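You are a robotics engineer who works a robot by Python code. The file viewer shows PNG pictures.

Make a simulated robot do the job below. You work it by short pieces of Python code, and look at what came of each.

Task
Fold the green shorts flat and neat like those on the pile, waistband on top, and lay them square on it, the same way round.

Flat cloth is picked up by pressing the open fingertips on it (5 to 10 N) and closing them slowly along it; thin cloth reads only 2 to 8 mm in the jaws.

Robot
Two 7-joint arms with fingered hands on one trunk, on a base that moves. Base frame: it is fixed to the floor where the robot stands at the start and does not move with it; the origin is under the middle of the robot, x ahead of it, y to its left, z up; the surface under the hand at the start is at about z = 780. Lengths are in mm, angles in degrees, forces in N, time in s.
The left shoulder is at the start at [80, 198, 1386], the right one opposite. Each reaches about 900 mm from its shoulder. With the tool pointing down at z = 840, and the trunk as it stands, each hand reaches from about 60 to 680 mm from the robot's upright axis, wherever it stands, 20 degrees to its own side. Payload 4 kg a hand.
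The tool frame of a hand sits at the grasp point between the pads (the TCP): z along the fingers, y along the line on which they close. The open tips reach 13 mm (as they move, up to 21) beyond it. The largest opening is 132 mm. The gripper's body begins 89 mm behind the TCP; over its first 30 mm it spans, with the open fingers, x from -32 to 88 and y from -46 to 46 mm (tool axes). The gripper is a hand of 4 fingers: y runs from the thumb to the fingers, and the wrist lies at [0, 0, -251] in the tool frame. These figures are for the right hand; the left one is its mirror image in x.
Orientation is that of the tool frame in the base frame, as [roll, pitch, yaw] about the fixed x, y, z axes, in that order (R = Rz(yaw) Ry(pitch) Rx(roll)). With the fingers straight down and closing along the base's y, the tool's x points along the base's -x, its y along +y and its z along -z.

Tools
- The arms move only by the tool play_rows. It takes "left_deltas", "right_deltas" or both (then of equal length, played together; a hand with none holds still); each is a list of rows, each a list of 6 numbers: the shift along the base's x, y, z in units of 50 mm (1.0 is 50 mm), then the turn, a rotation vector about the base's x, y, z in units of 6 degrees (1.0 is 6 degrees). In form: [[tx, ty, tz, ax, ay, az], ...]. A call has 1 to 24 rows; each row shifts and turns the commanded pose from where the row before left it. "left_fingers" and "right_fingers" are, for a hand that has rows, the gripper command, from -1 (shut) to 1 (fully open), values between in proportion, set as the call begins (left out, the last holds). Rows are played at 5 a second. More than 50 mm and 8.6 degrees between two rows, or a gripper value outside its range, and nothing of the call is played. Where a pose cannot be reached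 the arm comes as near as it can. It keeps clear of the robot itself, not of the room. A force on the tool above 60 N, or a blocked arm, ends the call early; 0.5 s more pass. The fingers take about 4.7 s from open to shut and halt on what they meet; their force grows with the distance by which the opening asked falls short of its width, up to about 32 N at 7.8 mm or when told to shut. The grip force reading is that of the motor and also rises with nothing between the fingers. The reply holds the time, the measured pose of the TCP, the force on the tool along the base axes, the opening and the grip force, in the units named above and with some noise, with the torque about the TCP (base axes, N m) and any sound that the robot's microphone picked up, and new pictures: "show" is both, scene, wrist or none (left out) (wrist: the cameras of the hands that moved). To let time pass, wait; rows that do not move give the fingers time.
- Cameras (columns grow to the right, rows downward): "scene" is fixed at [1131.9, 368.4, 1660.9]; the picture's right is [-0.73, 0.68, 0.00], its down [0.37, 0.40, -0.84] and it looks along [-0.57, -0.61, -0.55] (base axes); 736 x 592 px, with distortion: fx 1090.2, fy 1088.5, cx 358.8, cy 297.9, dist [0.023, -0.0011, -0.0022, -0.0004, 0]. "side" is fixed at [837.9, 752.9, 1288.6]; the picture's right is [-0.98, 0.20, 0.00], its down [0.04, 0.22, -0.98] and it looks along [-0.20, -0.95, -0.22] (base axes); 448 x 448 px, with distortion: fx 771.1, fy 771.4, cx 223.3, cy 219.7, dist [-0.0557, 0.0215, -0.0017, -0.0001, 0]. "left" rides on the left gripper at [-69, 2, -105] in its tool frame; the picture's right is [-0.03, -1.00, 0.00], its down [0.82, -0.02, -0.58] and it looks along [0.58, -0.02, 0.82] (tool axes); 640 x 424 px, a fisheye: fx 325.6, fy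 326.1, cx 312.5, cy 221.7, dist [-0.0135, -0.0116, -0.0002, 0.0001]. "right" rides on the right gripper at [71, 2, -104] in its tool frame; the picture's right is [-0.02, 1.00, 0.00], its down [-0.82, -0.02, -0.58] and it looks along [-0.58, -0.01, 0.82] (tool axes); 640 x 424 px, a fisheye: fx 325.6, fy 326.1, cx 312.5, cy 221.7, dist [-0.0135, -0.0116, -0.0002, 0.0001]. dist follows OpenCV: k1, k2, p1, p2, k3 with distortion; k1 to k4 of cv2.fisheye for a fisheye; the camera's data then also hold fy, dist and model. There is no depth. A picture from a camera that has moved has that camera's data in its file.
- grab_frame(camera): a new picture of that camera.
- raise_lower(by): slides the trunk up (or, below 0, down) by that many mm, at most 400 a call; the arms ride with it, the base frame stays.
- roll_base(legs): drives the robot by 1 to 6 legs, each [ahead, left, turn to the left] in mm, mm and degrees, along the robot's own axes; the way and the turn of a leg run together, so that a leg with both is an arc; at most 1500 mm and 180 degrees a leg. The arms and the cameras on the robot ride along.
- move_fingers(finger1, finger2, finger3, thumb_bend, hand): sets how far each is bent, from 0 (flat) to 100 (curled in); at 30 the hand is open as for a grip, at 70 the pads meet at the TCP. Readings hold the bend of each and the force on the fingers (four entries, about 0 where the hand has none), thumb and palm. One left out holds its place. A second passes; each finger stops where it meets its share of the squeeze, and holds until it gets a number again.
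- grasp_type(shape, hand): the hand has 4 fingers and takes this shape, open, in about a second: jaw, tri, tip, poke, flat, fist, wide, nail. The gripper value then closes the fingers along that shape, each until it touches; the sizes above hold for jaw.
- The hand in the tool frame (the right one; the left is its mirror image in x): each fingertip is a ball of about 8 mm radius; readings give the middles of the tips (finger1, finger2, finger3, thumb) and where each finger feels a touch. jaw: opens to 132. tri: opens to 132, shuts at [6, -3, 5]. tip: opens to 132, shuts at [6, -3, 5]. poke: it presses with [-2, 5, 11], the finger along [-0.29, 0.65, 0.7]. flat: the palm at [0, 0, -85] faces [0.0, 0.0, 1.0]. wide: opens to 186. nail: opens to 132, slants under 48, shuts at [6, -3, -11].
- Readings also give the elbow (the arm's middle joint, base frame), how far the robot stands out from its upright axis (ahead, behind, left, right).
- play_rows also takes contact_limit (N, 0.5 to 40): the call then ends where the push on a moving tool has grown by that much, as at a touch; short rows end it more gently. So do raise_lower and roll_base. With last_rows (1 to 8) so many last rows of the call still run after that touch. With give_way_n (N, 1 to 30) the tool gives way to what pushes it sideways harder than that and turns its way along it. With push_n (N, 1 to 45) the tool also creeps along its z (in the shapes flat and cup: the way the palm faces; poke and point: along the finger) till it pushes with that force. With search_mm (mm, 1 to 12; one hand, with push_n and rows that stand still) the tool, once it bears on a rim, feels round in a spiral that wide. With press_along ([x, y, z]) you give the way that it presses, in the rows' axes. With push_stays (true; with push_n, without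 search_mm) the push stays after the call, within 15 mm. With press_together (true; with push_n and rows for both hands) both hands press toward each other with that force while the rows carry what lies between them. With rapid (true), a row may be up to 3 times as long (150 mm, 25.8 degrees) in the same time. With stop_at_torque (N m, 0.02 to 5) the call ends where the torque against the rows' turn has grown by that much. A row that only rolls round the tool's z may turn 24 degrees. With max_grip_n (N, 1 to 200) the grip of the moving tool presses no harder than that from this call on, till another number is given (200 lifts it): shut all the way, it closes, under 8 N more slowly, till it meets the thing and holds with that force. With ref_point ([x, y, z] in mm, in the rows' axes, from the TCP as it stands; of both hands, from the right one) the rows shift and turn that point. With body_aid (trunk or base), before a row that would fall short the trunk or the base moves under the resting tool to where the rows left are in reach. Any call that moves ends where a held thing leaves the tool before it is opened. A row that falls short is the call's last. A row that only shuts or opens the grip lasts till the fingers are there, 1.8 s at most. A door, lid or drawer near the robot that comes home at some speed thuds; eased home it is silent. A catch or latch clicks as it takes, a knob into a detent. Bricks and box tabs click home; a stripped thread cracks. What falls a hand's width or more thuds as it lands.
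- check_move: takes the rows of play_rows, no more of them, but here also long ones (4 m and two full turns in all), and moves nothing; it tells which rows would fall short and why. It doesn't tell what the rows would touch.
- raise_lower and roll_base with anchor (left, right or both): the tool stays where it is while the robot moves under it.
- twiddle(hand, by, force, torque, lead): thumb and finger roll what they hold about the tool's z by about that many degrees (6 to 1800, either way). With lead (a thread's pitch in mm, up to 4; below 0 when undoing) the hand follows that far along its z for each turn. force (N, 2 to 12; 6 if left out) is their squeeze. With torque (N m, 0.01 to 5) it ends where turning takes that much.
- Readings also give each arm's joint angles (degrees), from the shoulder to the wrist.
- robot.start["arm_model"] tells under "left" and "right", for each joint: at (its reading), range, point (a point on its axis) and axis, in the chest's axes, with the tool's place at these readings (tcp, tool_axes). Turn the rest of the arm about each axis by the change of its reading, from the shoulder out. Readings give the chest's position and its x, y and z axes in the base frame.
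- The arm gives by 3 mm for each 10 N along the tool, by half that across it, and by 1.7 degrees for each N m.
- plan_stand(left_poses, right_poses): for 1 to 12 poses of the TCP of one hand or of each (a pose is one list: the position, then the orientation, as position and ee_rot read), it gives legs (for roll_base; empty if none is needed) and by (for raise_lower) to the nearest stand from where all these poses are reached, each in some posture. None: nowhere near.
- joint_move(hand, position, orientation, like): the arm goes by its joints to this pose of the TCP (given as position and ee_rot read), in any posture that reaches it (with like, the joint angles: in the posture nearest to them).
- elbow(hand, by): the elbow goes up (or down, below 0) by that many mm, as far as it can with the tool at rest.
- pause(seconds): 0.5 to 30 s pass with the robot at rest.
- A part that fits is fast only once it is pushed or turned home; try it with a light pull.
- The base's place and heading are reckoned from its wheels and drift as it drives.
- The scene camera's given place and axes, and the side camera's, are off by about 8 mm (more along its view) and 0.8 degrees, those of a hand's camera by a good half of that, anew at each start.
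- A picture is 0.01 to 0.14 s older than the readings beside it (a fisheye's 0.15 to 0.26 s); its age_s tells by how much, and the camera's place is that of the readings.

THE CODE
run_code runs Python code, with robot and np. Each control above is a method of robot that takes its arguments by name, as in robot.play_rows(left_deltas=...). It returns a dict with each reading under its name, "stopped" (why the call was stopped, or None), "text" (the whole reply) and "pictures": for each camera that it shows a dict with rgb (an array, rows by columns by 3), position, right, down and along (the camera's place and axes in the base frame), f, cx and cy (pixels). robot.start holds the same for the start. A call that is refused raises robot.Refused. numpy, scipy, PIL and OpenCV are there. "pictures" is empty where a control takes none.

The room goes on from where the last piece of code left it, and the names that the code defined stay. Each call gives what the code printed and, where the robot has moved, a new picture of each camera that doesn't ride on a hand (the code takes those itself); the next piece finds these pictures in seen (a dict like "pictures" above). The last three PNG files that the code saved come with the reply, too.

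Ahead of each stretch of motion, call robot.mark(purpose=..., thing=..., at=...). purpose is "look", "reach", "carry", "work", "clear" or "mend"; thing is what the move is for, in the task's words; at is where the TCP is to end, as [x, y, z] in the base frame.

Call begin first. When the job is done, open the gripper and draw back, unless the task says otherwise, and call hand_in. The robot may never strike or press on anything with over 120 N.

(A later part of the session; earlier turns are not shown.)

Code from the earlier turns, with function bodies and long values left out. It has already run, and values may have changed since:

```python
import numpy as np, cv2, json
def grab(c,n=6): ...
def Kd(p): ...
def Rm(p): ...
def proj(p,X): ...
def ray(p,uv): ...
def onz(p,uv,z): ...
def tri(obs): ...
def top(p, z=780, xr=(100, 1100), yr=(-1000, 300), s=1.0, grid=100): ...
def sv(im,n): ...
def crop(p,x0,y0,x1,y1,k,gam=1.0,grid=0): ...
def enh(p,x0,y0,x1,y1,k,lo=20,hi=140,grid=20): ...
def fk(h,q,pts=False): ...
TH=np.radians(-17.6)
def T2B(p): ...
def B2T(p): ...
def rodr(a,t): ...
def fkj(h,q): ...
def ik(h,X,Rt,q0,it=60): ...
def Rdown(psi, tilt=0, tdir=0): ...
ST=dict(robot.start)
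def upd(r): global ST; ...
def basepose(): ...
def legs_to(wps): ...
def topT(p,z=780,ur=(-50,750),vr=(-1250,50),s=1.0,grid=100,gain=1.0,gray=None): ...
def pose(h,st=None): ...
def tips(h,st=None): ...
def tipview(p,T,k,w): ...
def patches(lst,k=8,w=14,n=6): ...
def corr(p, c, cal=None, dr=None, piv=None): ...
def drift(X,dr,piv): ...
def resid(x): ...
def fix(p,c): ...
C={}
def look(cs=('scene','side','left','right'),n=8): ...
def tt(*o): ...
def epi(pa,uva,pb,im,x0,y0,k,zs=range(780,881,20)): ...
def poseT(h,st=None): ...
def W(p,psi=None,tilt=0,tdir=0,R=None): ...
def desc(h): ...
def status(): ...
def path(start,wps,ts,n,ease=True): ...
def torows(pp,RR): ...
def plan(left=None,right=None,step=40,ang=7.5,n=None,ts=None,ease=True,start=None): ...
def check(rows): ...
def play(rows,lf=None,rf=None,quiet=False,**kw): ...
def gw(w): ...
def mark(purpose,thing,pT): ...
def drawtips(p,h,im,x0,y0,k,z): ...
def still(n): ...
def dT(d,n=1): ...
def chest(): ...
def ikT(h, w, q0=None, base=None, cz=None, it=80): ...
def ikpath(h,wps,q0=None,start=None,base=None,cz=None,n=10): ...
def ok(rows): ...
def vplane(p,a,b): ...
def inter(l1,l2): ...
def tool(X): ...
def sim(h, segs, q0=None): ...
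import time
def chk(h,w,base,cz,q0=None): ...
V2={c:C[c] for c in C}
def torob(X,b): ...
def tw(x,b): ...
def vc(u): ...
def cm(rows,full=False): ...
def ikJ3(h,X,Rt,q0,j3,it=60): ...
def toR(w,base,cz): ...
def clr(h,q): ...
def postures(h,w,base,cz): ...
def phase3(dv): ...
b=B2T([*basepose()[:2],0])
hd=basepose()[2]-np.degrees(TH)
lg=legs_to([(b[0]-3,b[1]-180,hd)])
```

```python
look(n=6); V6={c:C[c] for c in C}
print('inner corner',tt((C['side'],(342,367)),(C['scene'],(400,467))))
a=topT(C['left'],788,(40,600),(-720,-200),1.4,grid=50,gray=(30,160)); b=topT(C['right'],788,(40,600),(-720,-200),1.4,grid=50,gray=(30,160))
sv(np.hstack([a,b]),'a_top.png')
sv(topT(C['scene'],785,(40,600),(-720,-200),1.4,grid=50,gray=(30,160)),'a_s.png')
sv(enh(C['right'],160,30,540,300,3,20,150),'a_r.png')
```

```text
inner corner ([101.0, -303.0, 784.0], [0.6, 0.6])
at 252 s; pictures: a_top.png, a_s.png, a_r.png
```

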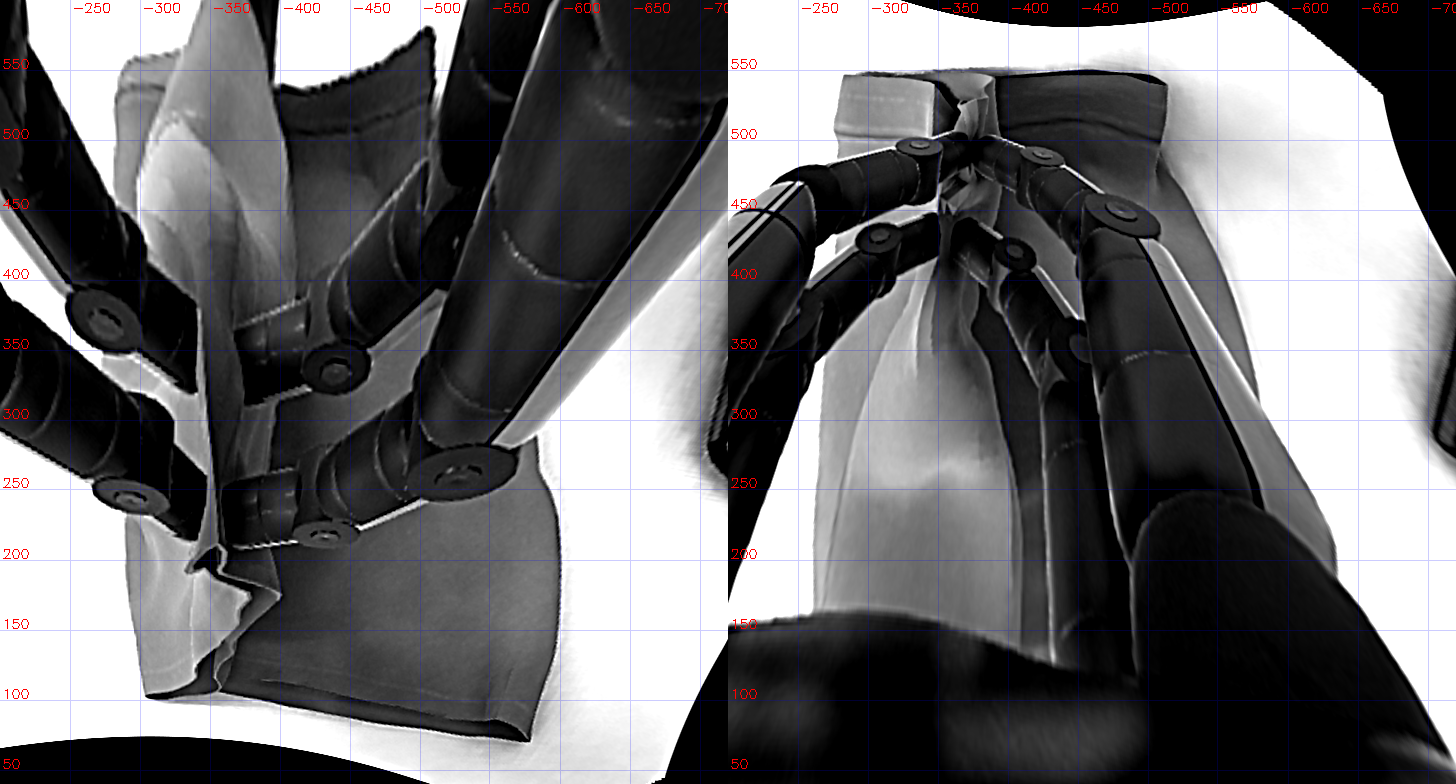

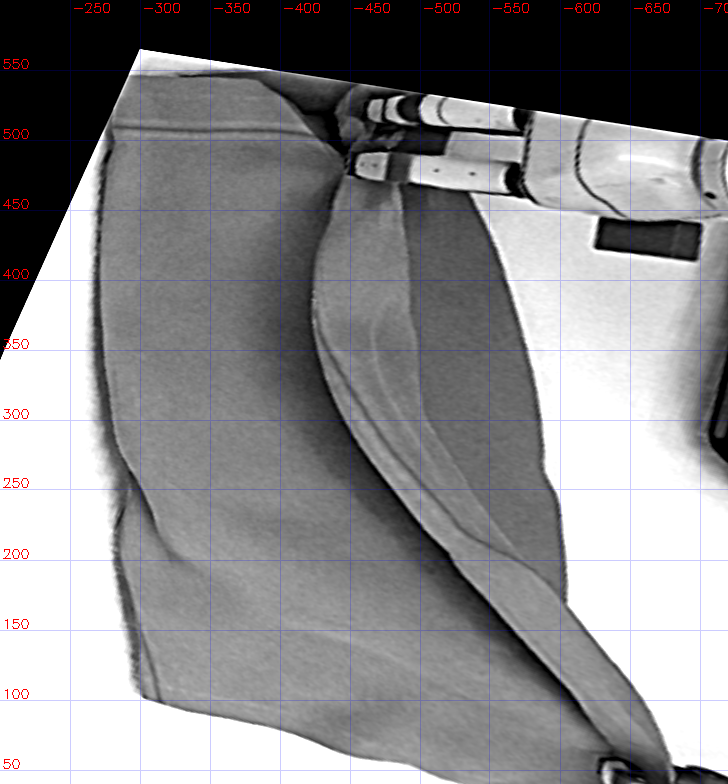

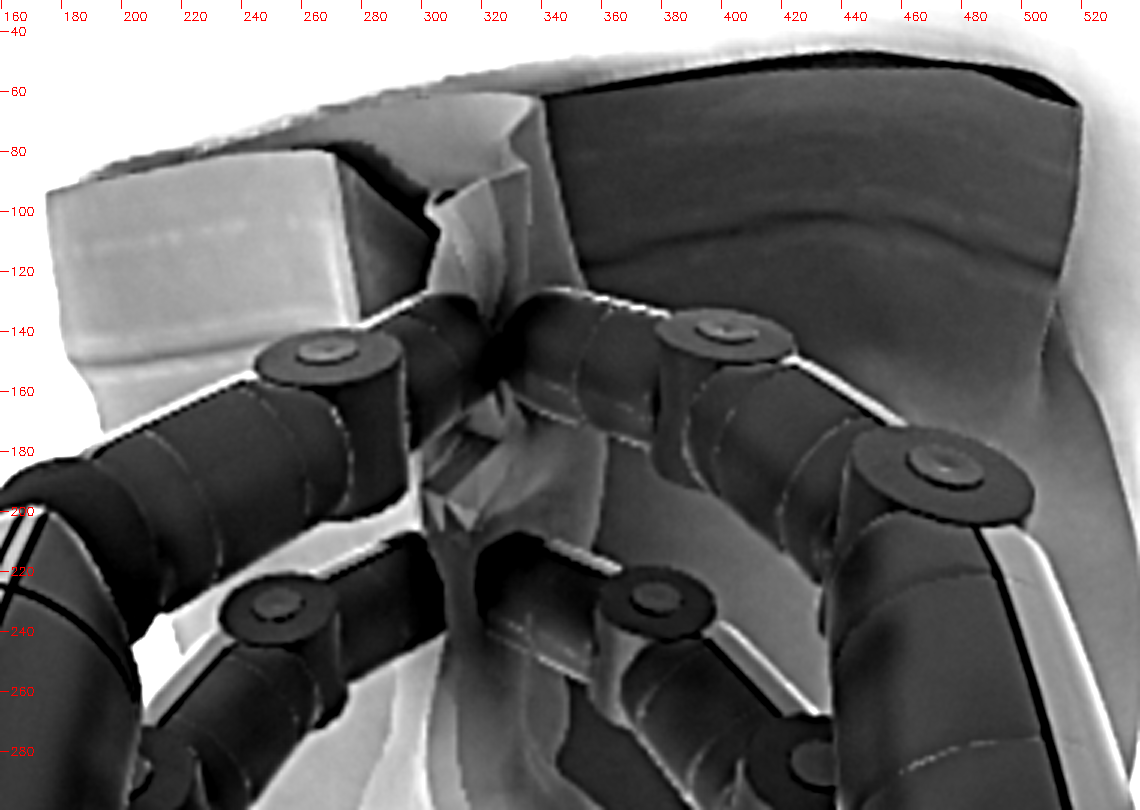

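```python
L=[W((142,-395,992),0,11,70),W((134,-460,936),4,14,85),W((128,-502,890),7,14,92),W((124,-534,842),8,14,95),W((122,-547,815),8,12,95)]
Rr=[W((508,-402,886),358,2,40),W((510,-456,877),366,1,40),W((510,-488,858),370,0),W((510,-508,832),373,0),W((510,-515,814),374,0)]
rows=plan(left=L,right=Rr,step=20); ok(rows)
mark('work','green shorts',(316,-531,814))
play(rows); print(ST['right_fingertips'])
look(n=5)
sv(np.vstack([crop(C['left'],0,0,640,424,1.3,0.7),crop(C['right'],0,0,640,424,1.3,0.7)]),'a_w.png')
sv(topT(C['scene'],790,(40,600),(-720,-200),1.4,grid=50,gray=(30,160)),'a_s.png')
```

```text
16 rows; every row is in reach
left joints allow a turn about the tool's z of: [260.0, -90.0]
right joints allow a turn about the tool's z of: [270.0, -70.0]
t 256.0 stopped None base [ -58. -667.] 32.8 chest z 1379.2
left T[121.5, -546.8, 814.9] x=[0.99, 0.14, 0.01] z=[-0.02, 0.21, -0.98] w=0.0 gf=31.8 F=[0.4, 0.5, 0.8] ff=[0.1, 0.1, 0.0, 0.1, 0.0, 0.0] q=[-65, -25, 21, 101, 122, 132, 80]
right T[509.5, -514.2, 813.8] x=[0.97, 0.24, -0.0] z=[-0.0, 0.0, -1.0] w=0.0 gf=32.2 F=[-0.7, 1.1, -0.6] ff=[0.1, 0.1, 0.0, 0.0, 0.0, 0.1] q=[-2, 8, 46, 27, 150, 98, -99]
[[17.1, 12.6, 5.3], [-17.5, 8.8, 5.4], [-18.9, -8.2, 6.0], [18.3, -2.1, 5.2]]
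at 256 s; pictures: scene, side, a_w.png, a_s.png
```

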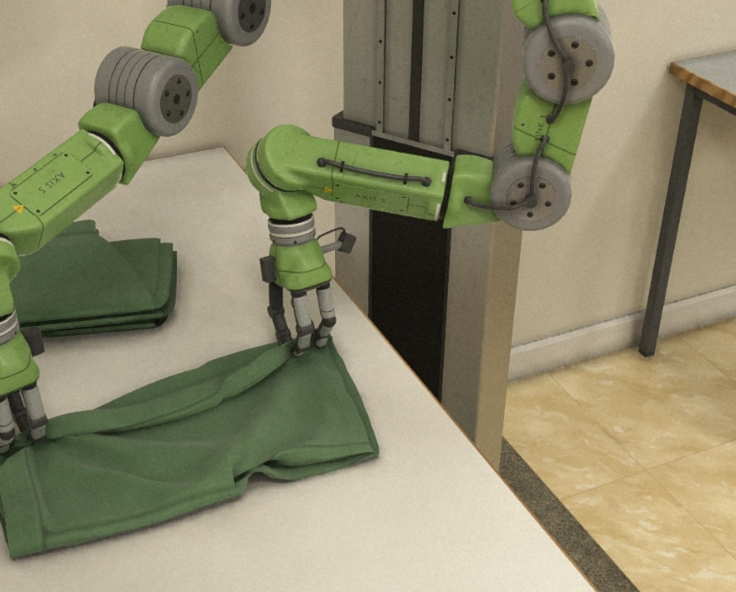

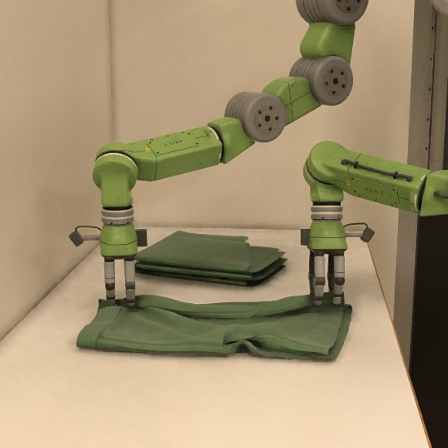

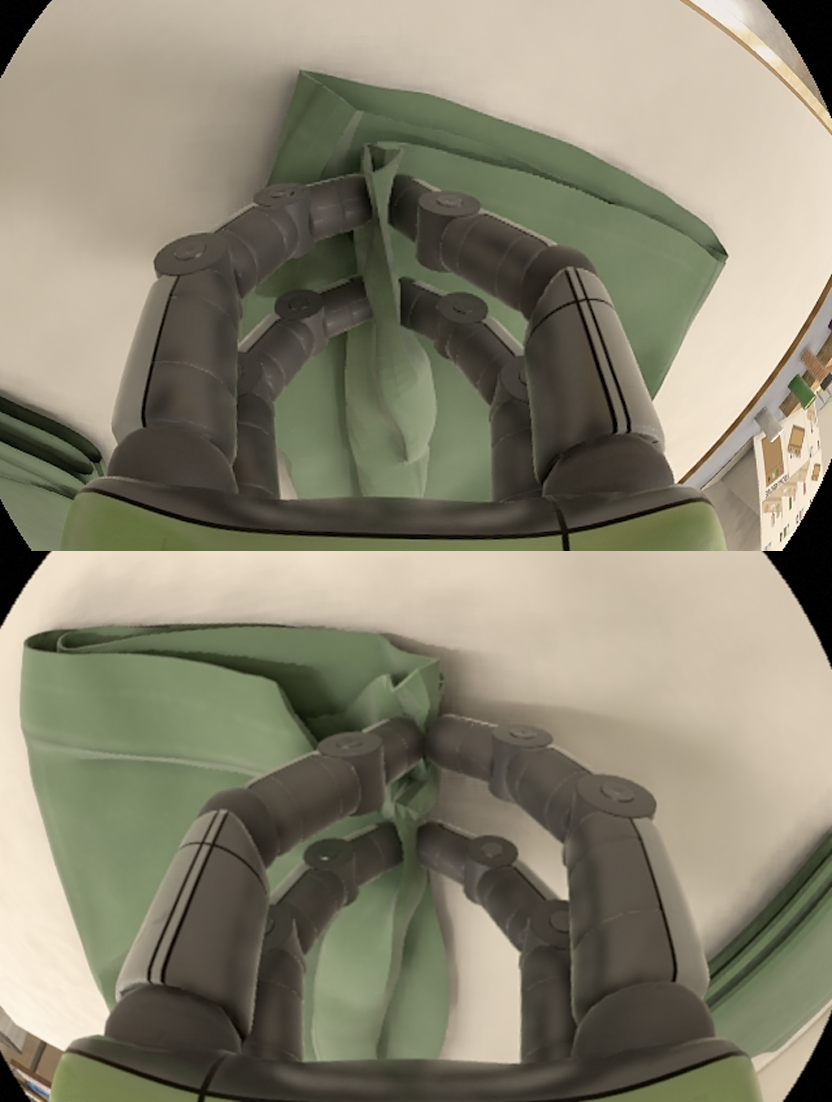

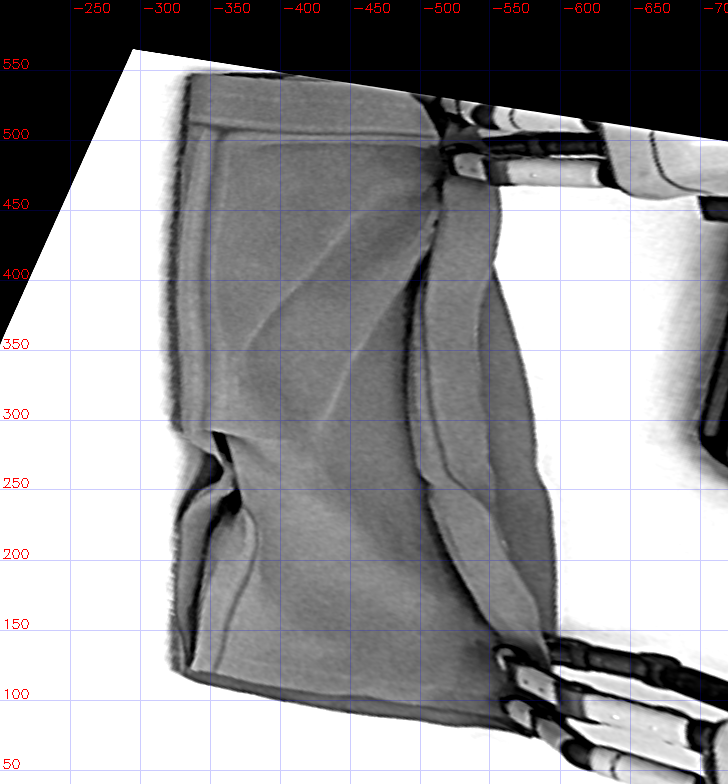

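```python
L=[W((124,-575,809),8,8,95),W((124,-626,808),8,4,95)]
Rr=[W((509,-533,810),374,0),W((503,-567,809),374,0)]
rows=plan(left=L,right=Rr,n=12); ok(rows)
rows={h:np.vstack([still(2),r]) for h,r in rows.items()}
mark('clear','green shorts',(314,-596,808))
play(rows,lf=gw(50),rf=gw(50))
look(n=5)
sv(np.vstack([crop(C['left'],0,0,640,424,1.3,0.7),crop(C['right'],0,0,640,424,1.3,0.7)]),'a_w.png')
sv(topT(C['scene'],790,(40,600),(-720,-200),1.4,grid=50,gray=(30,160)),'a_s.png')
```

```text
12 rows; every row is in reach
left joints allow a turn about the tool's z of: [270.0, -80.0]
right joints allow a turn about the tool's z of: [280.0, -70.0]
t 260.7 stopped None base [ -58. -667.] 32.8 chest z 1379.2
left T[124.5, -626.0, 807.9] x=[0.99, 0.14, 0.01] z=[-0.0, 0.08, -1.0] w=50.9 gf=0.0 F=[-0.8, 0.5, -0.4] ff=[0.0, 0.1, 0.0, 0.0, 0.0, 0.1] q=[-73, -18, 17, 99, 132, 126, 93]
right T[502.9, -567.4, 808.8] x=[0.97, 0.24, -0.0] z=[-0.0, 0.0, -1.0] w=49.8 gf=0.0 F=[0.0, 0.9, -0.2] ff=[0.1, 0.0, 0.0, 0.0, 0.1, 0.0] q=[3, -2, 53, 32, 149, 100, -105]
at 261 s; pictures: scene, side, a_w.png, a_s.png
```

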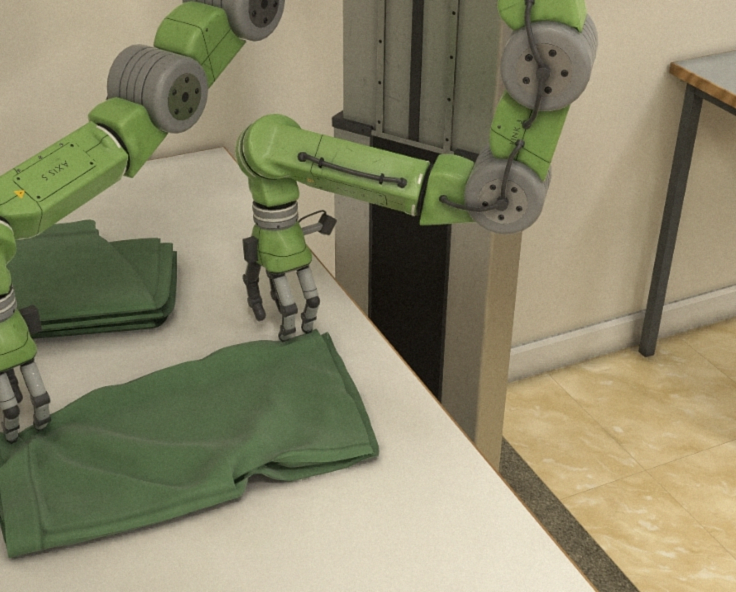

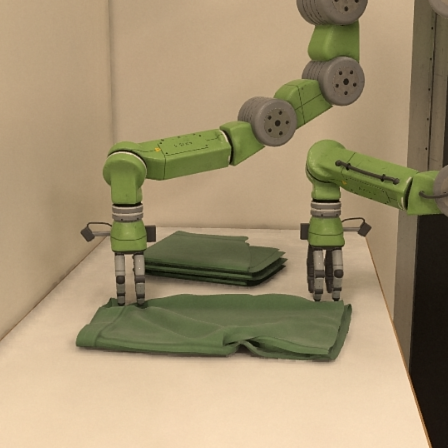

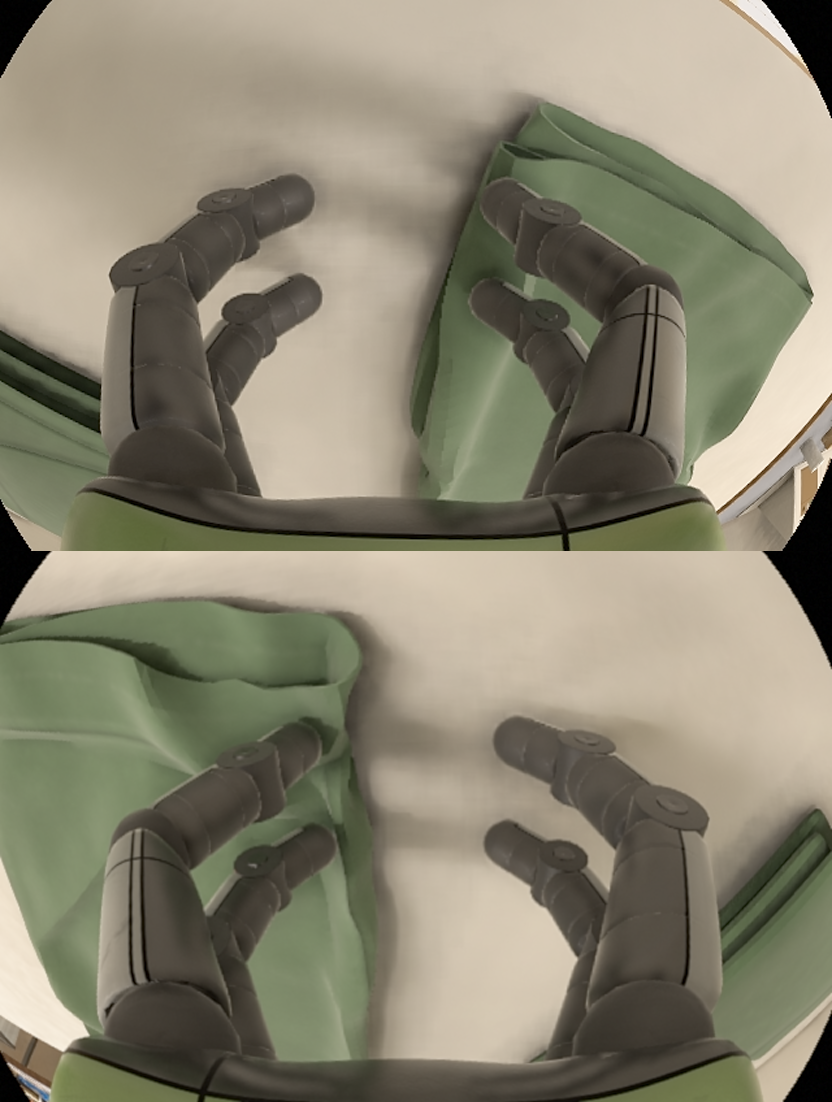

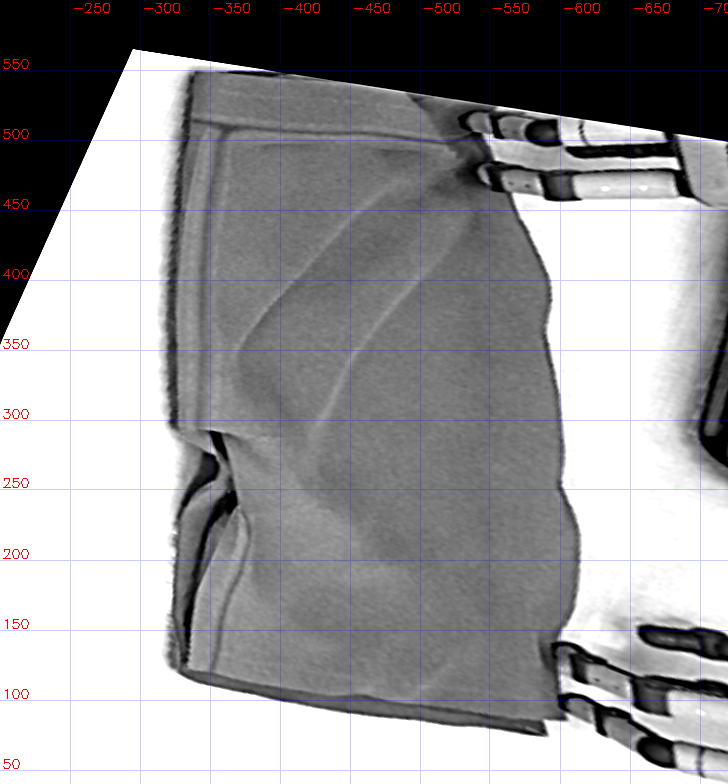

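```python
look(n=8); V7={c:C[c] for c in C}
a=topT(C['right'],798,(380,600),(-620,-300),3,grid=50,gray=(30,160))
sv(a,'a_top.png')
sv(enh(C['side'],60,220,370,370,4.5,40,160),'a_side.png')
sv(enh(C['scene'],0,200,400,570,3,30,140),'a_s.png')
```

```text
at 261 s; pictures: a_top.png, a_side.png, a_s.png
```

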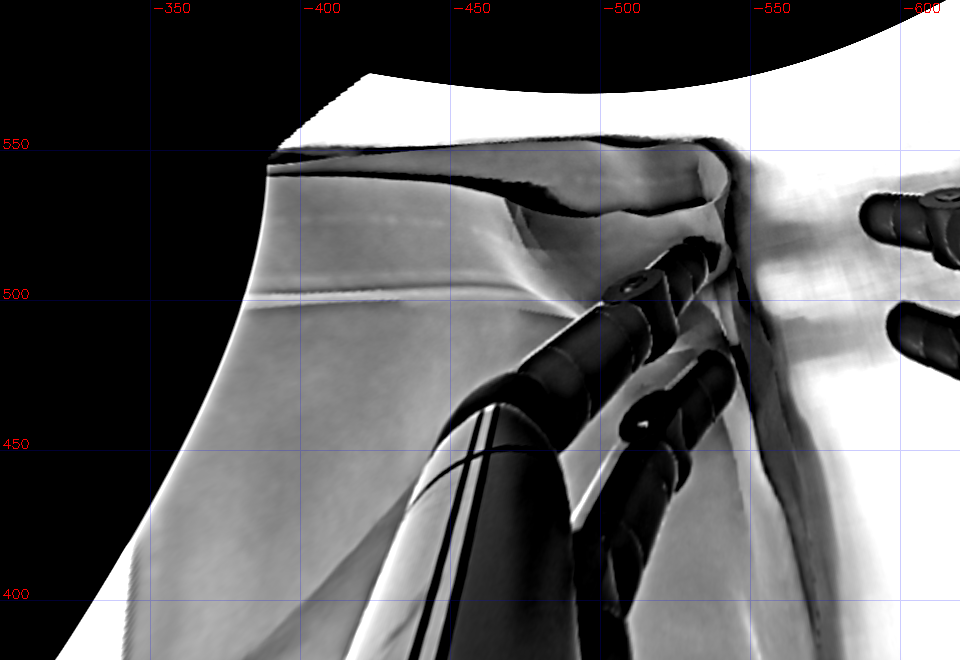

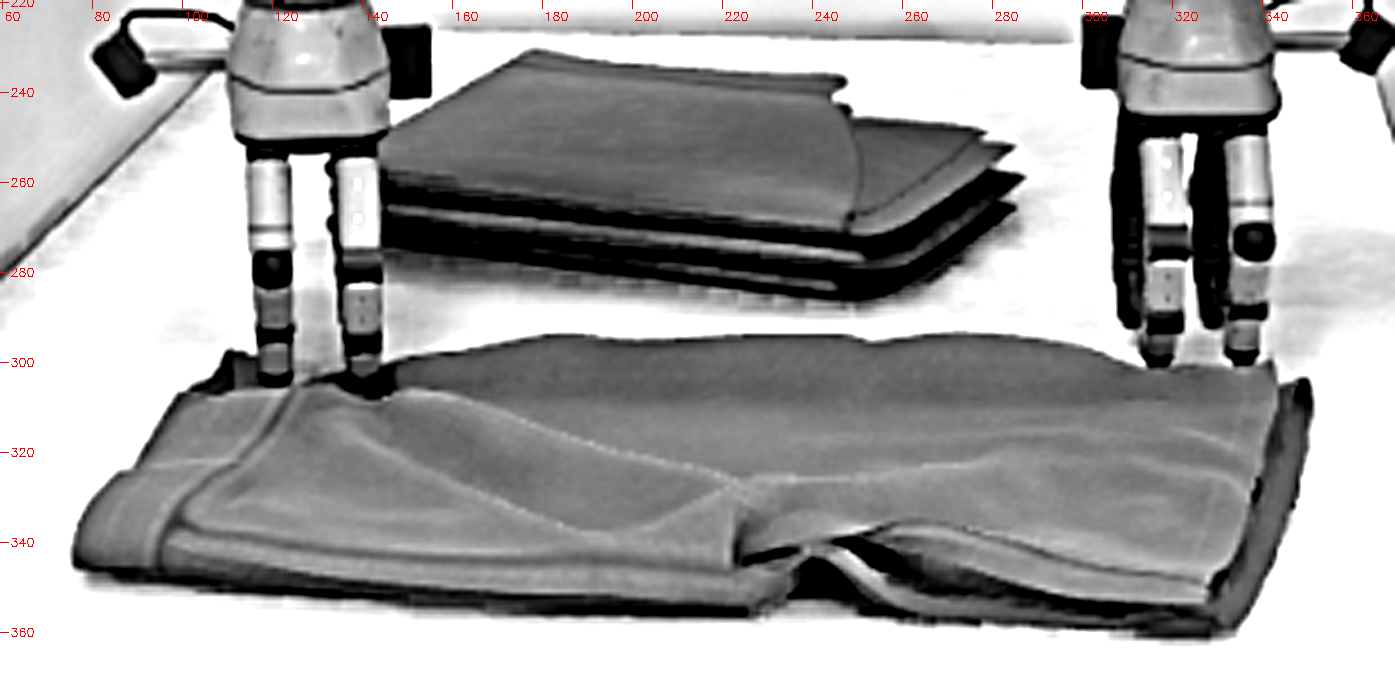

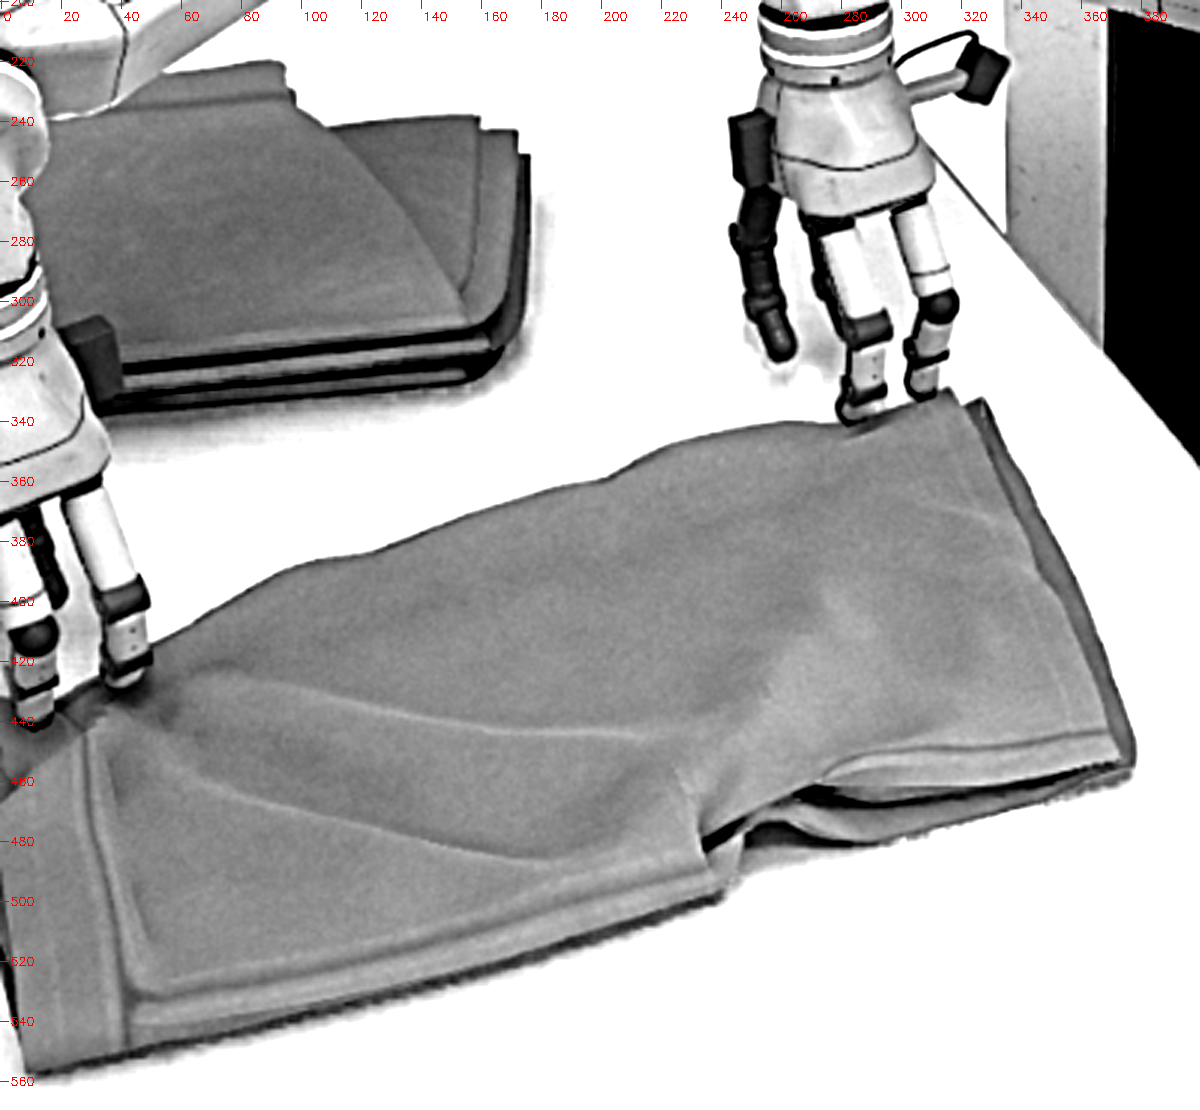

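```python
def segd(a,b,c,d):
    t=np.linspace(0,1,12)[:,None]; A=a+(b-a)*t; u=d-c
    s=np.clip(((A-c)@u)/(u@u+1e-9),0,1)[:,None]; return np.linalg.norm(A-(c+s*u),axis=1).min()
def caps(h,q):
    X,Rt,P=fk(h,q,True); z=Rt[:,2]
    return [(P[1],P[2]),(P[2],P[3]),(P[3],P[4]),(P[4],P[5]),(P[5],P[6]),(P[6],X-100*z)]
def armclr(ql,qr): return min(segd(*a,*b) for a in caps('left',ql) for b in caps('right',qr))
print('now',armclr(ST['left_joint angles'],ST['right_joint angles']))
FD=np.array([np.cos(np.radians(-14)),np.sin(np.radians(-14)),0]); LD=np.array([FD[1],-FD[0],0])  # fold line (to far), length dir (to waist)
F0=np.array([545,-770,0.]) # far fold corner
def Rfold(tau,al,psi=166):
    # tau: fingers lean toward the waist end; al: fingers lean toward far
    R=Rdown(psi); R=rodr(np.cross([0,0,-1.],FD),np.radians(al))@R; return rodr(np.cross([0,0,-1.],LD),np.radians(tau))@R
def pair(d,z,tau,aL,aR,sep=205):
    c=F0+LD*d+[0,0,z]; return (c-FD*32,Rfold(tau,aL)),(c-FD*(32+sep),Rfold(tau,aR))
qL0=np.array([0,20,20,60,145,105,-100.]); qR0=np.array([0,0,20,90,135,120,30.])
def ev(base,cz,P):
    ql,el,al=ikT('left',P[0],qL0,base,cz,60); qr,er,ar=ikT('right',P[1],qR0,base,cz,60)
    return max(el+5*al,er+5*ar),armclr(ql,qr),min(clr('left',ql)[0],clr('right',qr)[0]),ql,qr
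def umax(hd): 
    a=np.radians(abs(hd)); return -(max(140*np.sin(a)-64*np.cos(a),0))-28
t=time.time()
for hd in (-30,-45,-60):
  for v in (-420,-480,-540,-600):
    base=(umax(hd),v,hd); out=[]
    for cz in (1340,1425):
      for tau in (0,20):
        e,c,k,ql,qr=ev(base,cz,pair(15,848,tau,0,10)); out.append((round(e),round(c),round(k)))
    print(np.round(base),out)
print(time.time()-t)
```

```text
now 156.75901035292682
[ -43. -420.  -30.] [(152, 198, 137), (42, 128, 142), (591, 368, 144), (387, 113, 120)]
[ -43. -480.  -30.] [(0, 140, 137), (14, 111, 145), (41, 186, 142), (65, 103, 151)]
[ -43. -540.  -30.] [(0, 122, 141), (1, 94, 149), (0, 131, 145), (47, 85, 154)]
[ -43. -600.  -30.] [(0, 102, 147), (0, 73, 153), (0, 107, 149), (32, 63, 157)]
[ -82. -420.  -45.] [(0, 143, 175), (22, 107, 172), (33, 166, 182), (911, 223, 181)]
[ -82. -480.  -45.] [(0, 123, 168), (0, 96, 169), (0, 138, 174), (54, 86, 176)]
[ -82. -540.  -45.] [(0, 103, 165), (0, 74, 166), (0, 110, 169), (37, 66, 173)]
[ -82. -600.  -45.] [(0, 81, 163), (0, 50, 165), (1, 85, 167), (23, 41, 172)]
[-117. -420.  -60.] [(0, 121, 205), (9, 89, 197), (11, 161, 217), (64, 85, 212)]
[-117. -480.  -60.] [(0, 101, 193), (0, 69, 187), (0, 111, 202), (46, 66, 199)]
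[-117. -540.  -60.] [(0, 78, 183), (0, 46, 179), (1, 85, 191), (30, 43, 189)]
[-117. -600.  -60.] [(0, 52, 176), (0, 20, 171), (0, 57, 182), (16, 21, 182)]
1.2979276180267334
at 261 s; pictures: none, as the robot has not moved
```

```python
for hd in (-10,-20,-30,-38):
  for v in (-480,-520,-560,-620,-680):
    base=(min(umax(hd),-20),v,hd); out=[]
    for cz in (1320,1380):
      for d,z,tau in [(15,848,0),(15,848,15),(100,960,20),(205,1075,25)]:
        e,c,k,ql,qr=ev(base,cz,pair(d,z,tau,5,15)); out.append((round(e),round(c)))
      out.append('|')
    print(np.round(base),*out)
```

```text
[ -28 -480  -10] (17, 152) (5, 126) (6, 146) (137, 157) | (533, 310) (43, 131) (35, 137) (204, 163) |
[ -28 -520  -10] (0, 136) (1, 116) (0, 142) (12, 163) | (11, 151) (26, 117) (11, 136) (46, 156) |
[ -28 -560  -10] (0, 123) (1, 105) (0, 136) (0, 162) | (0, 130) (8, 102) (0, 131) (1, 159) |
[ -28 -620  -10] (0, 103) (0, 86) (0, 123) (24, 153) | (0, 107) (0, 82) (0, 117) (0, 152) |
[ -28 -680  -10] (0, 81) (1, 64) (0, 107) (56, 145) | (0, 85) (0, 56) (0, 100) (10, 143) |
[ -28 -480  -20] (0, 147) (0, 130) (0, 153) (6, 172) | (4, 166) (17, 128) (3, 150) (24, 171) |
[ -28 -520  -20] (0, 134) (0, 120) (0, 147) (0, 171) | (0, 140) (1, 117) (0, 144) (1, 168) |
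[ -28 -560  -20] (0, 122) (0, 108) (0, 140) (0, 168) | (0, 127) (0, 104) (0, 136) (0, 165) |
[ -28 -620  -20] (0, 102) (0, 87) (0, 126) (21, 167) | (0, 106) (0, 81) (0, 121) (0, 158) |
[ -28 -680  -20] (1, 79) (0, 62) (0, 109) (52, 177) | (0, 82) (0, 54) (1, 102) (0, 148) |
[ -43. -480.  -30.] (0, 141) (0, 126) (0, 152) (0, 175) | (0, 147) (1, 124) (0, 149) (0, 173) |
[ -43. -520.  -30.] (1, 128) (0, 115) (0, 146) (0, 172) | (0, 133) (0, 112) (0, 142) (0, 169) |
[ -43. -560.  -30.] (0, 116) (0, 102) (0, 137) (0, 168) | (0, 120) (0, 97) (0, 133) (0, 165) |
[ -43. -620.  -30.] (0, 95) (0, 80) (0, 122) (15, 162) | (0, 99) (0, 73) (0, 117) (0, 156) |
[ -43. -680.  -30.] (0, 70) (0, 53) (0, 103) (39, 155) | (1, 73) (0, 44) (0, 96) (0, 146) |
[ -64. -480.  -38.] (0, 132) (0, 118) (0, 147) (0, 172) | (0, 137) (0, 116) (0, 143) (0, 169) |
[ -64. -520.  -38.] (0, 120) (0, 106) (0, 140) (0, 168) | (1, 124) (0, 102) (0, 135) (0, 165) |
[ -64. -560.  -38.] (0, 106) (0, 92) (0, 131) (0, 164) | (0, 111) (0, 86) (0, 125) (0, 161) |
[ -64. -620.  -38.] (0, 84) (0, 68) (0, 114) (0, 156) | (0, 87) (1, 60) (0, 107) (1, 151) |
[ -64. -680.  -38.] (0, 58) (0, 39) (0, 93) (17, 143) | (0, 60) (0, 30) (0, 85) (0, 139) |
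at 261 s; pictures: none, as the robot has not moved
```

```python
qL0p=np.array([0,-15,0,115,140,120,-60.]); qR0p=np.array([-40,-15,0,110,140,120,0.])
def ev2(base,cz,P,q=None):
    ql,el,al=ikT('left',P[0],q[0] if q else qL0p,base,cz,60); qr,er,ar=ikT('right',P[1],q[1] if q else qR0p,base,cz,60)
    return max(el+5*al,er+5*ar),armclr(ql,qr),min(clr('left',ql)[0],clr('right',qr)[0]),ql,qr
def gen(cu,cv,z,rot,tau,aL,aR,sep=178):
    # centre of the fold line, rot: heading of the waist direction; tau lean toward waist; a lean toward the left hand's end
    ld=np.array([np.cos(np.radians(rot)),np.sin(np.radians(rot)),0]); fd=np.array([-ld[1],ld[0],0]); c=np.array([cu,cv,z]); out=[]
    for sg,al in ((1,aL),(-1,aR)):
        R=Rdown(270+rot); R=rodr(np.cross([0,0,-1.],fd),np.radians(al))@R; R=rodr(np.cross([0,0,-1.],ld),np.radians(tau))@R
        out.append((c+sg*fd*sep/2,R))
    return out
for base in [(-28,-500,-12),(-30,-490,-20),(-45,-480,-20),(-43,-470,-30)]:
    print(base); q=None
    for cz,a in [(1380,(284,-458,800,0,0,0,0)),(1380,(300,-465,900,0,10,0,0)),(1425,(340,-490,1040,-5,25,0,0)),(1425,(370,-620,1100,-40,30,0,5)),(1425,(370,-800,1105,-80,30,0,12)),(1425,(358,-940,1090,-104,25,0,15)),(1380,(358,-940,1090,-104,25,0,15)),(1380,(385,-835,960,-104,20,0,15)),(1380,(405,-752,848,-104,10,0,15)),(1340,(405,-752,848,-104,10,0,15))]:
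        e,c,k,ql,qr=ev2(base,cz,gen(*a),q); q=(ql,qr); print('  ',cz,a,round(e),round(c),round(k),ql.round().astype(int),qr.round().astype(int))
```

```text
(-28, -500, -12)
   1380 (284, -458, 800, 0, 0, 0, 0) 0 178 70 [ -2 -23  -3 121 141 117 -26] [-43  -5   1 102 138 122 -11]
   1380 (300, -465, 900, 0, 10, 0, 0) 0 178 74 [ -6 -30   4 137 131 128 -29] [-44 -11  10 116 123 137 -22]
   1425 (340, -490, 1040, -5, 25, 0, 0) 0 178 94 [-13 -29  12 145 123 132 -32] [-45 -15  18 127 110 141 -25]
   1425 (370, -620, 1100, -40, 30, 0, 5) 0 187 128 [-20  -8  24 124 129 142 -61] [-35 -26  33 132  84 158 -24]
   1425 (370, -800, 1105, -80, 30, 0, 12) 0 196 100 [-32  28  12  86 153 125 -72] [-13 -27  31 135  78 161 -13]
   1425 (358, -940, 1090, -104, 25, 0, 15) 224 169 109 [-43  78 -24  68 162 111 -82] [ 11 -15  24 130  85 160  -8]
   1380 (358, -940, 1090, -104, 25, 0, 15) 83 156 67 [-43  42  47  19 162 109 -81] [ 11 -32  58 113  85 160  -8]
   1380 (385, -835, 960, -104, 20, 0, 15) 23 138 112 [-37  62 -24  61 162 106 -88] [-10 -18  13 128 100 143  32]
   1380 (405, -752, 848, -104, 10, 0, 15) 10 133 122 [-33  59 -21  42 162  89 -87] [-20 -12  -4 121 127 115  70]
   1340 (405, -752, 848, -104, 10, 0, 15) 0 127 127 [-33  59 -21  49 158  99 -90] [-20 -12  -1 125 120 127  61]
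(-30, -490, -20)
   1380 (284, -458, 800, 0, 0, 0, 0) 0 178 43 [  7 -27  -3 124 142 115 -25] [-47  -1   1  97 139 121 -15]
   1380 (300, -465, 900, 0, 10, 0, 0) 0 178 52 [  2 -34   3 141 133 125 -27] [-48  -7  10 112 124 136 -25]
   1425 (340, -490, 1040, -5, 25, 0, 0) 0 178 72 [ -6 -39  19 144 127 126 -27] [-48 -11  18 123 113 139 -27]
   1425 (370, -620, 1100, -40, 30, 0, 5) 0 187 114 [-13 -18  35 122 131 139 -58] [-39 -20  31 128  88 156 -25]
   1425 (370, -800, 1105, -80, 30, 0, 12) 0 198 115 [-26  19  24  83 152 126 -72] [-20 -20  31 129  79 160 -14]
   1425 (358, -940, 1090, -104, 25, 0, 15) 39 153 126 [-37  73 -24  53 162 103 -77] [  2 -10  23 125  86 159  -6]
   1380 (358, -940, 1090, -104, 25, 0, 15) 22 167 88 [-36  75 -22  55 162 111 -81] [  2 -26  57 107  86 159  -6]
   1380 (385, -835, 960, -104, 20, 0, 15) 3 144 124 [-30  54 -12  58 162 107 -87] [-17 -14  16 121 102 142  32]
   1380 (405, -752, 848, -104, 10, 0, 15) 0 132 138 [-26  52 -17  50 160  95 -88] [-26  -8  -2 115 128 115  68]
   1340 (405, -752, 848, -104, 10, 0, 15) 0 130 137 [-26  49 -15  59 154 107 -92] [-26  -8   2 119 121 126  60]
(-45, -480, -20)
   1380 (284, -458, 800, 0, 0, 0, 0) 0 178 55 [  5 -24  -3 122 141 117 -24] [-44   1   1  96 139 121 -17]
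   1380 (300, -465, 900, 0, 10, 0, 0) 0 178 58 [  1 -31   4 138 131 128 -27] [-45  -5  10 111 125 135 -27]
   1425 (340, -490, 1040, -5, 25, 0, 0) 0 178 81 [ -6 -31  14 145 123 131 -30] [-45  -9  17 122 115 138 -29]
   1425 (370, -620, 1100, -40, 30, 0, 5) 0 187 131 [-13 -10  26 123 128 142 -60] [-36 -17  29 127  91 155 -26]
   1425 (370, -800, 1105, -80, 30, 0, 12) 0 197 119 [-25  26  14  85 153 125 -72] [-17 -17  29 127  82 158 -13]
   1425 (358, -940, 1090, -104, 25, 0, 15) 55 146 135 [-37  76 -24  50 162 101 -76] [  2  -6  22 122  88 157  -5]
   1380 (358, -940, 1090, -104, 25, 0, 15) 75 159 99 [-36  43  43  21 162 109 -80] [  2 -21  55 105  86 160  -7]
   1380 (385, -835, 960, -104, 20, 0, 15) 22 140 130 [-29  47   7  45 162 106 -87] [-15 -10  14 119 103 141  32]
   1380 (405, -752, 848, -104, 10, 0, 15) 6 135 142 [-26  54 -10  37 162  89 -86] [-23  -5  -2 112 129 114  66]
   1340 (405, -752, 848, -104, 10, 0, 15) 0 129 142 [-25  50  -7  45 157 101 -90] [-23  -5   1 117 122 125  58]
(-43, -470, -30)
   1380 (284, -458, 800, 0, 0, 0, 0) 0 178 13 [ 19 -29  -4 126 143 113 -26] [-51   6   1  90 140 120 -20]
   1380 (300, -465, 900, 0, 10, 0, 0) 0 178 20 [ 14 -37   2 142 135 122 -27] [-51  -1  10 106 127 134 -30]
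   1425 (340, -490, 1040, -5, 25, 0, 0) 0 178 46 [  5 -44  21 145 129 122 -25] [-50  -4  16 117 119 135 -30]
   1425 (370, -620, 1100, -40, 30, 0, 5) 0 187 96 [ -3 -24  39 122 132 137 -57] [-41 -10  26 123  96 151 -26]
   1425 (370, -800, 1105, -80, 30, 0, 12) 0 199 136 [-16  14  31  83 152 126 -71] [-25  -9  26 122  86 156 -12]
   1425 (358, -940, 1090, -104, 25, 0, 15) 28 168 154 [-27  67 -22  62 162 110 -80] [ -8   1  19 117  91 154  -1]
   1380 (358, -940, 1090, -104, 25, 0, 15) 9 169 129 [-27  72 -18  53 162 110 -80] [ -8  -9  47 102  84 161  -8]
   1380 (385, -835, 960, -104, 20, 0, 15) 0 148 151 [-20  56 -21  68 161 110 -88] [-24  -1   8 116 104 140  31]
   1380 (405, -752, 848, -104, 10, 0, 15) 0 132 157 [-16  51 -24  60 158  99 -89] [-31   2  -5 108 130 113  64]
   1340 (405, -752, 848, -104, 10, 0, 15) 0 131 156 [-16  50 -24  69 153 110 -93] [-31   2  -2 112 123 124  57]
at 261 s; pictures: none, as the robot has not moved
```

```python
PB=(-70,-468,0)
def via(pT,psi,base_to):
    # T pose now that the base move will carry to pT/psi
    b=B2T([*basepose()[:2],0]); hd=basepose()[2]-np.degrees(TH)
    x=torob(np.array(pT,float),np.array(base_to)); return tw(x,np.array([b[0],b[1],hd])),psi+hd-base_to[2]
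pl,sl=via((284,-370,905),270,PB); pr,sr=via((282,-547,905),270,PB); print(pl,sl,pr,sr)
L=[W((124,-630,822),8,3,95),W((130,-605,875),0,0),W(pl,sl)]
Rr=[W((523,-566,811),374,0),W((510,-570,865),366,0),W(pr,sr)]
rows=plan(left=L,right=Rr,step=28); ok(rows)
mark('reach','green shorts',(283,-458,905))
play(rows,lf=gw(64),rf=gw(64),quiet=True)
upd(robot.roll_base(legs=legs_to([PB]))); status()
look(n=8); V8={c:C[c] for c in C}
sv(np.vstack([crop(C['left'],0,0,640,424,1.3,0.7),crop(C['right'],0,0,640,424,1.3,0.7)]),'a_w.png')
a=topT(C['left'],795,(40,600),(-680,-260),1.6,grid=50,gray=(30,160)); b=topT(C['right'],795,(40,600),(-680,-260),1.6,grid=50,gray=(30,160))
sv(np.hstack([a,b]),'a_top.png')
```

```text
[ 186.96069908 -393.18694655  905.        ] 302.8 [ 281.16191909 -543.05065179  905.        ] 302.8
13 rows; every row is in reach
left joints allow a turn about the tool's z of: [150.0, -220.0]
right joints allow a turn about the tool's z of: [220.0, -150.0]
t 266.7 stopped None base [ -69. -472.] 0.2 chest z 1380.1
left T[281.9, -371.1, 905.8] x=[0.01, -1.0, -0.0] z=[-0.0, 0.0, -1.0] w=63.5 gf=0.1 F=[1.9, 1.1, -0.2] ff=[0.0, 0.0, 0.0, 0.0, 0.1, 0.0] q=[-20, -33, 50, 93, 125, 142, -35]
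right T[282.2, -548.4, 905.7] x=[0.0, -1.0, 0.0] z=[-0.0, -0.0, -1.0] w=63.7 gf=0.1 F=[0.8, 1.5, -0.6] ff=[0.0, 0.0, 0.0, 0.0, 0.1, 0.1] q=[-24, -45, 73, 74, 134, 128, -22]
at 267 s; pictures: scene, side, a_w.png, a_top.png
```

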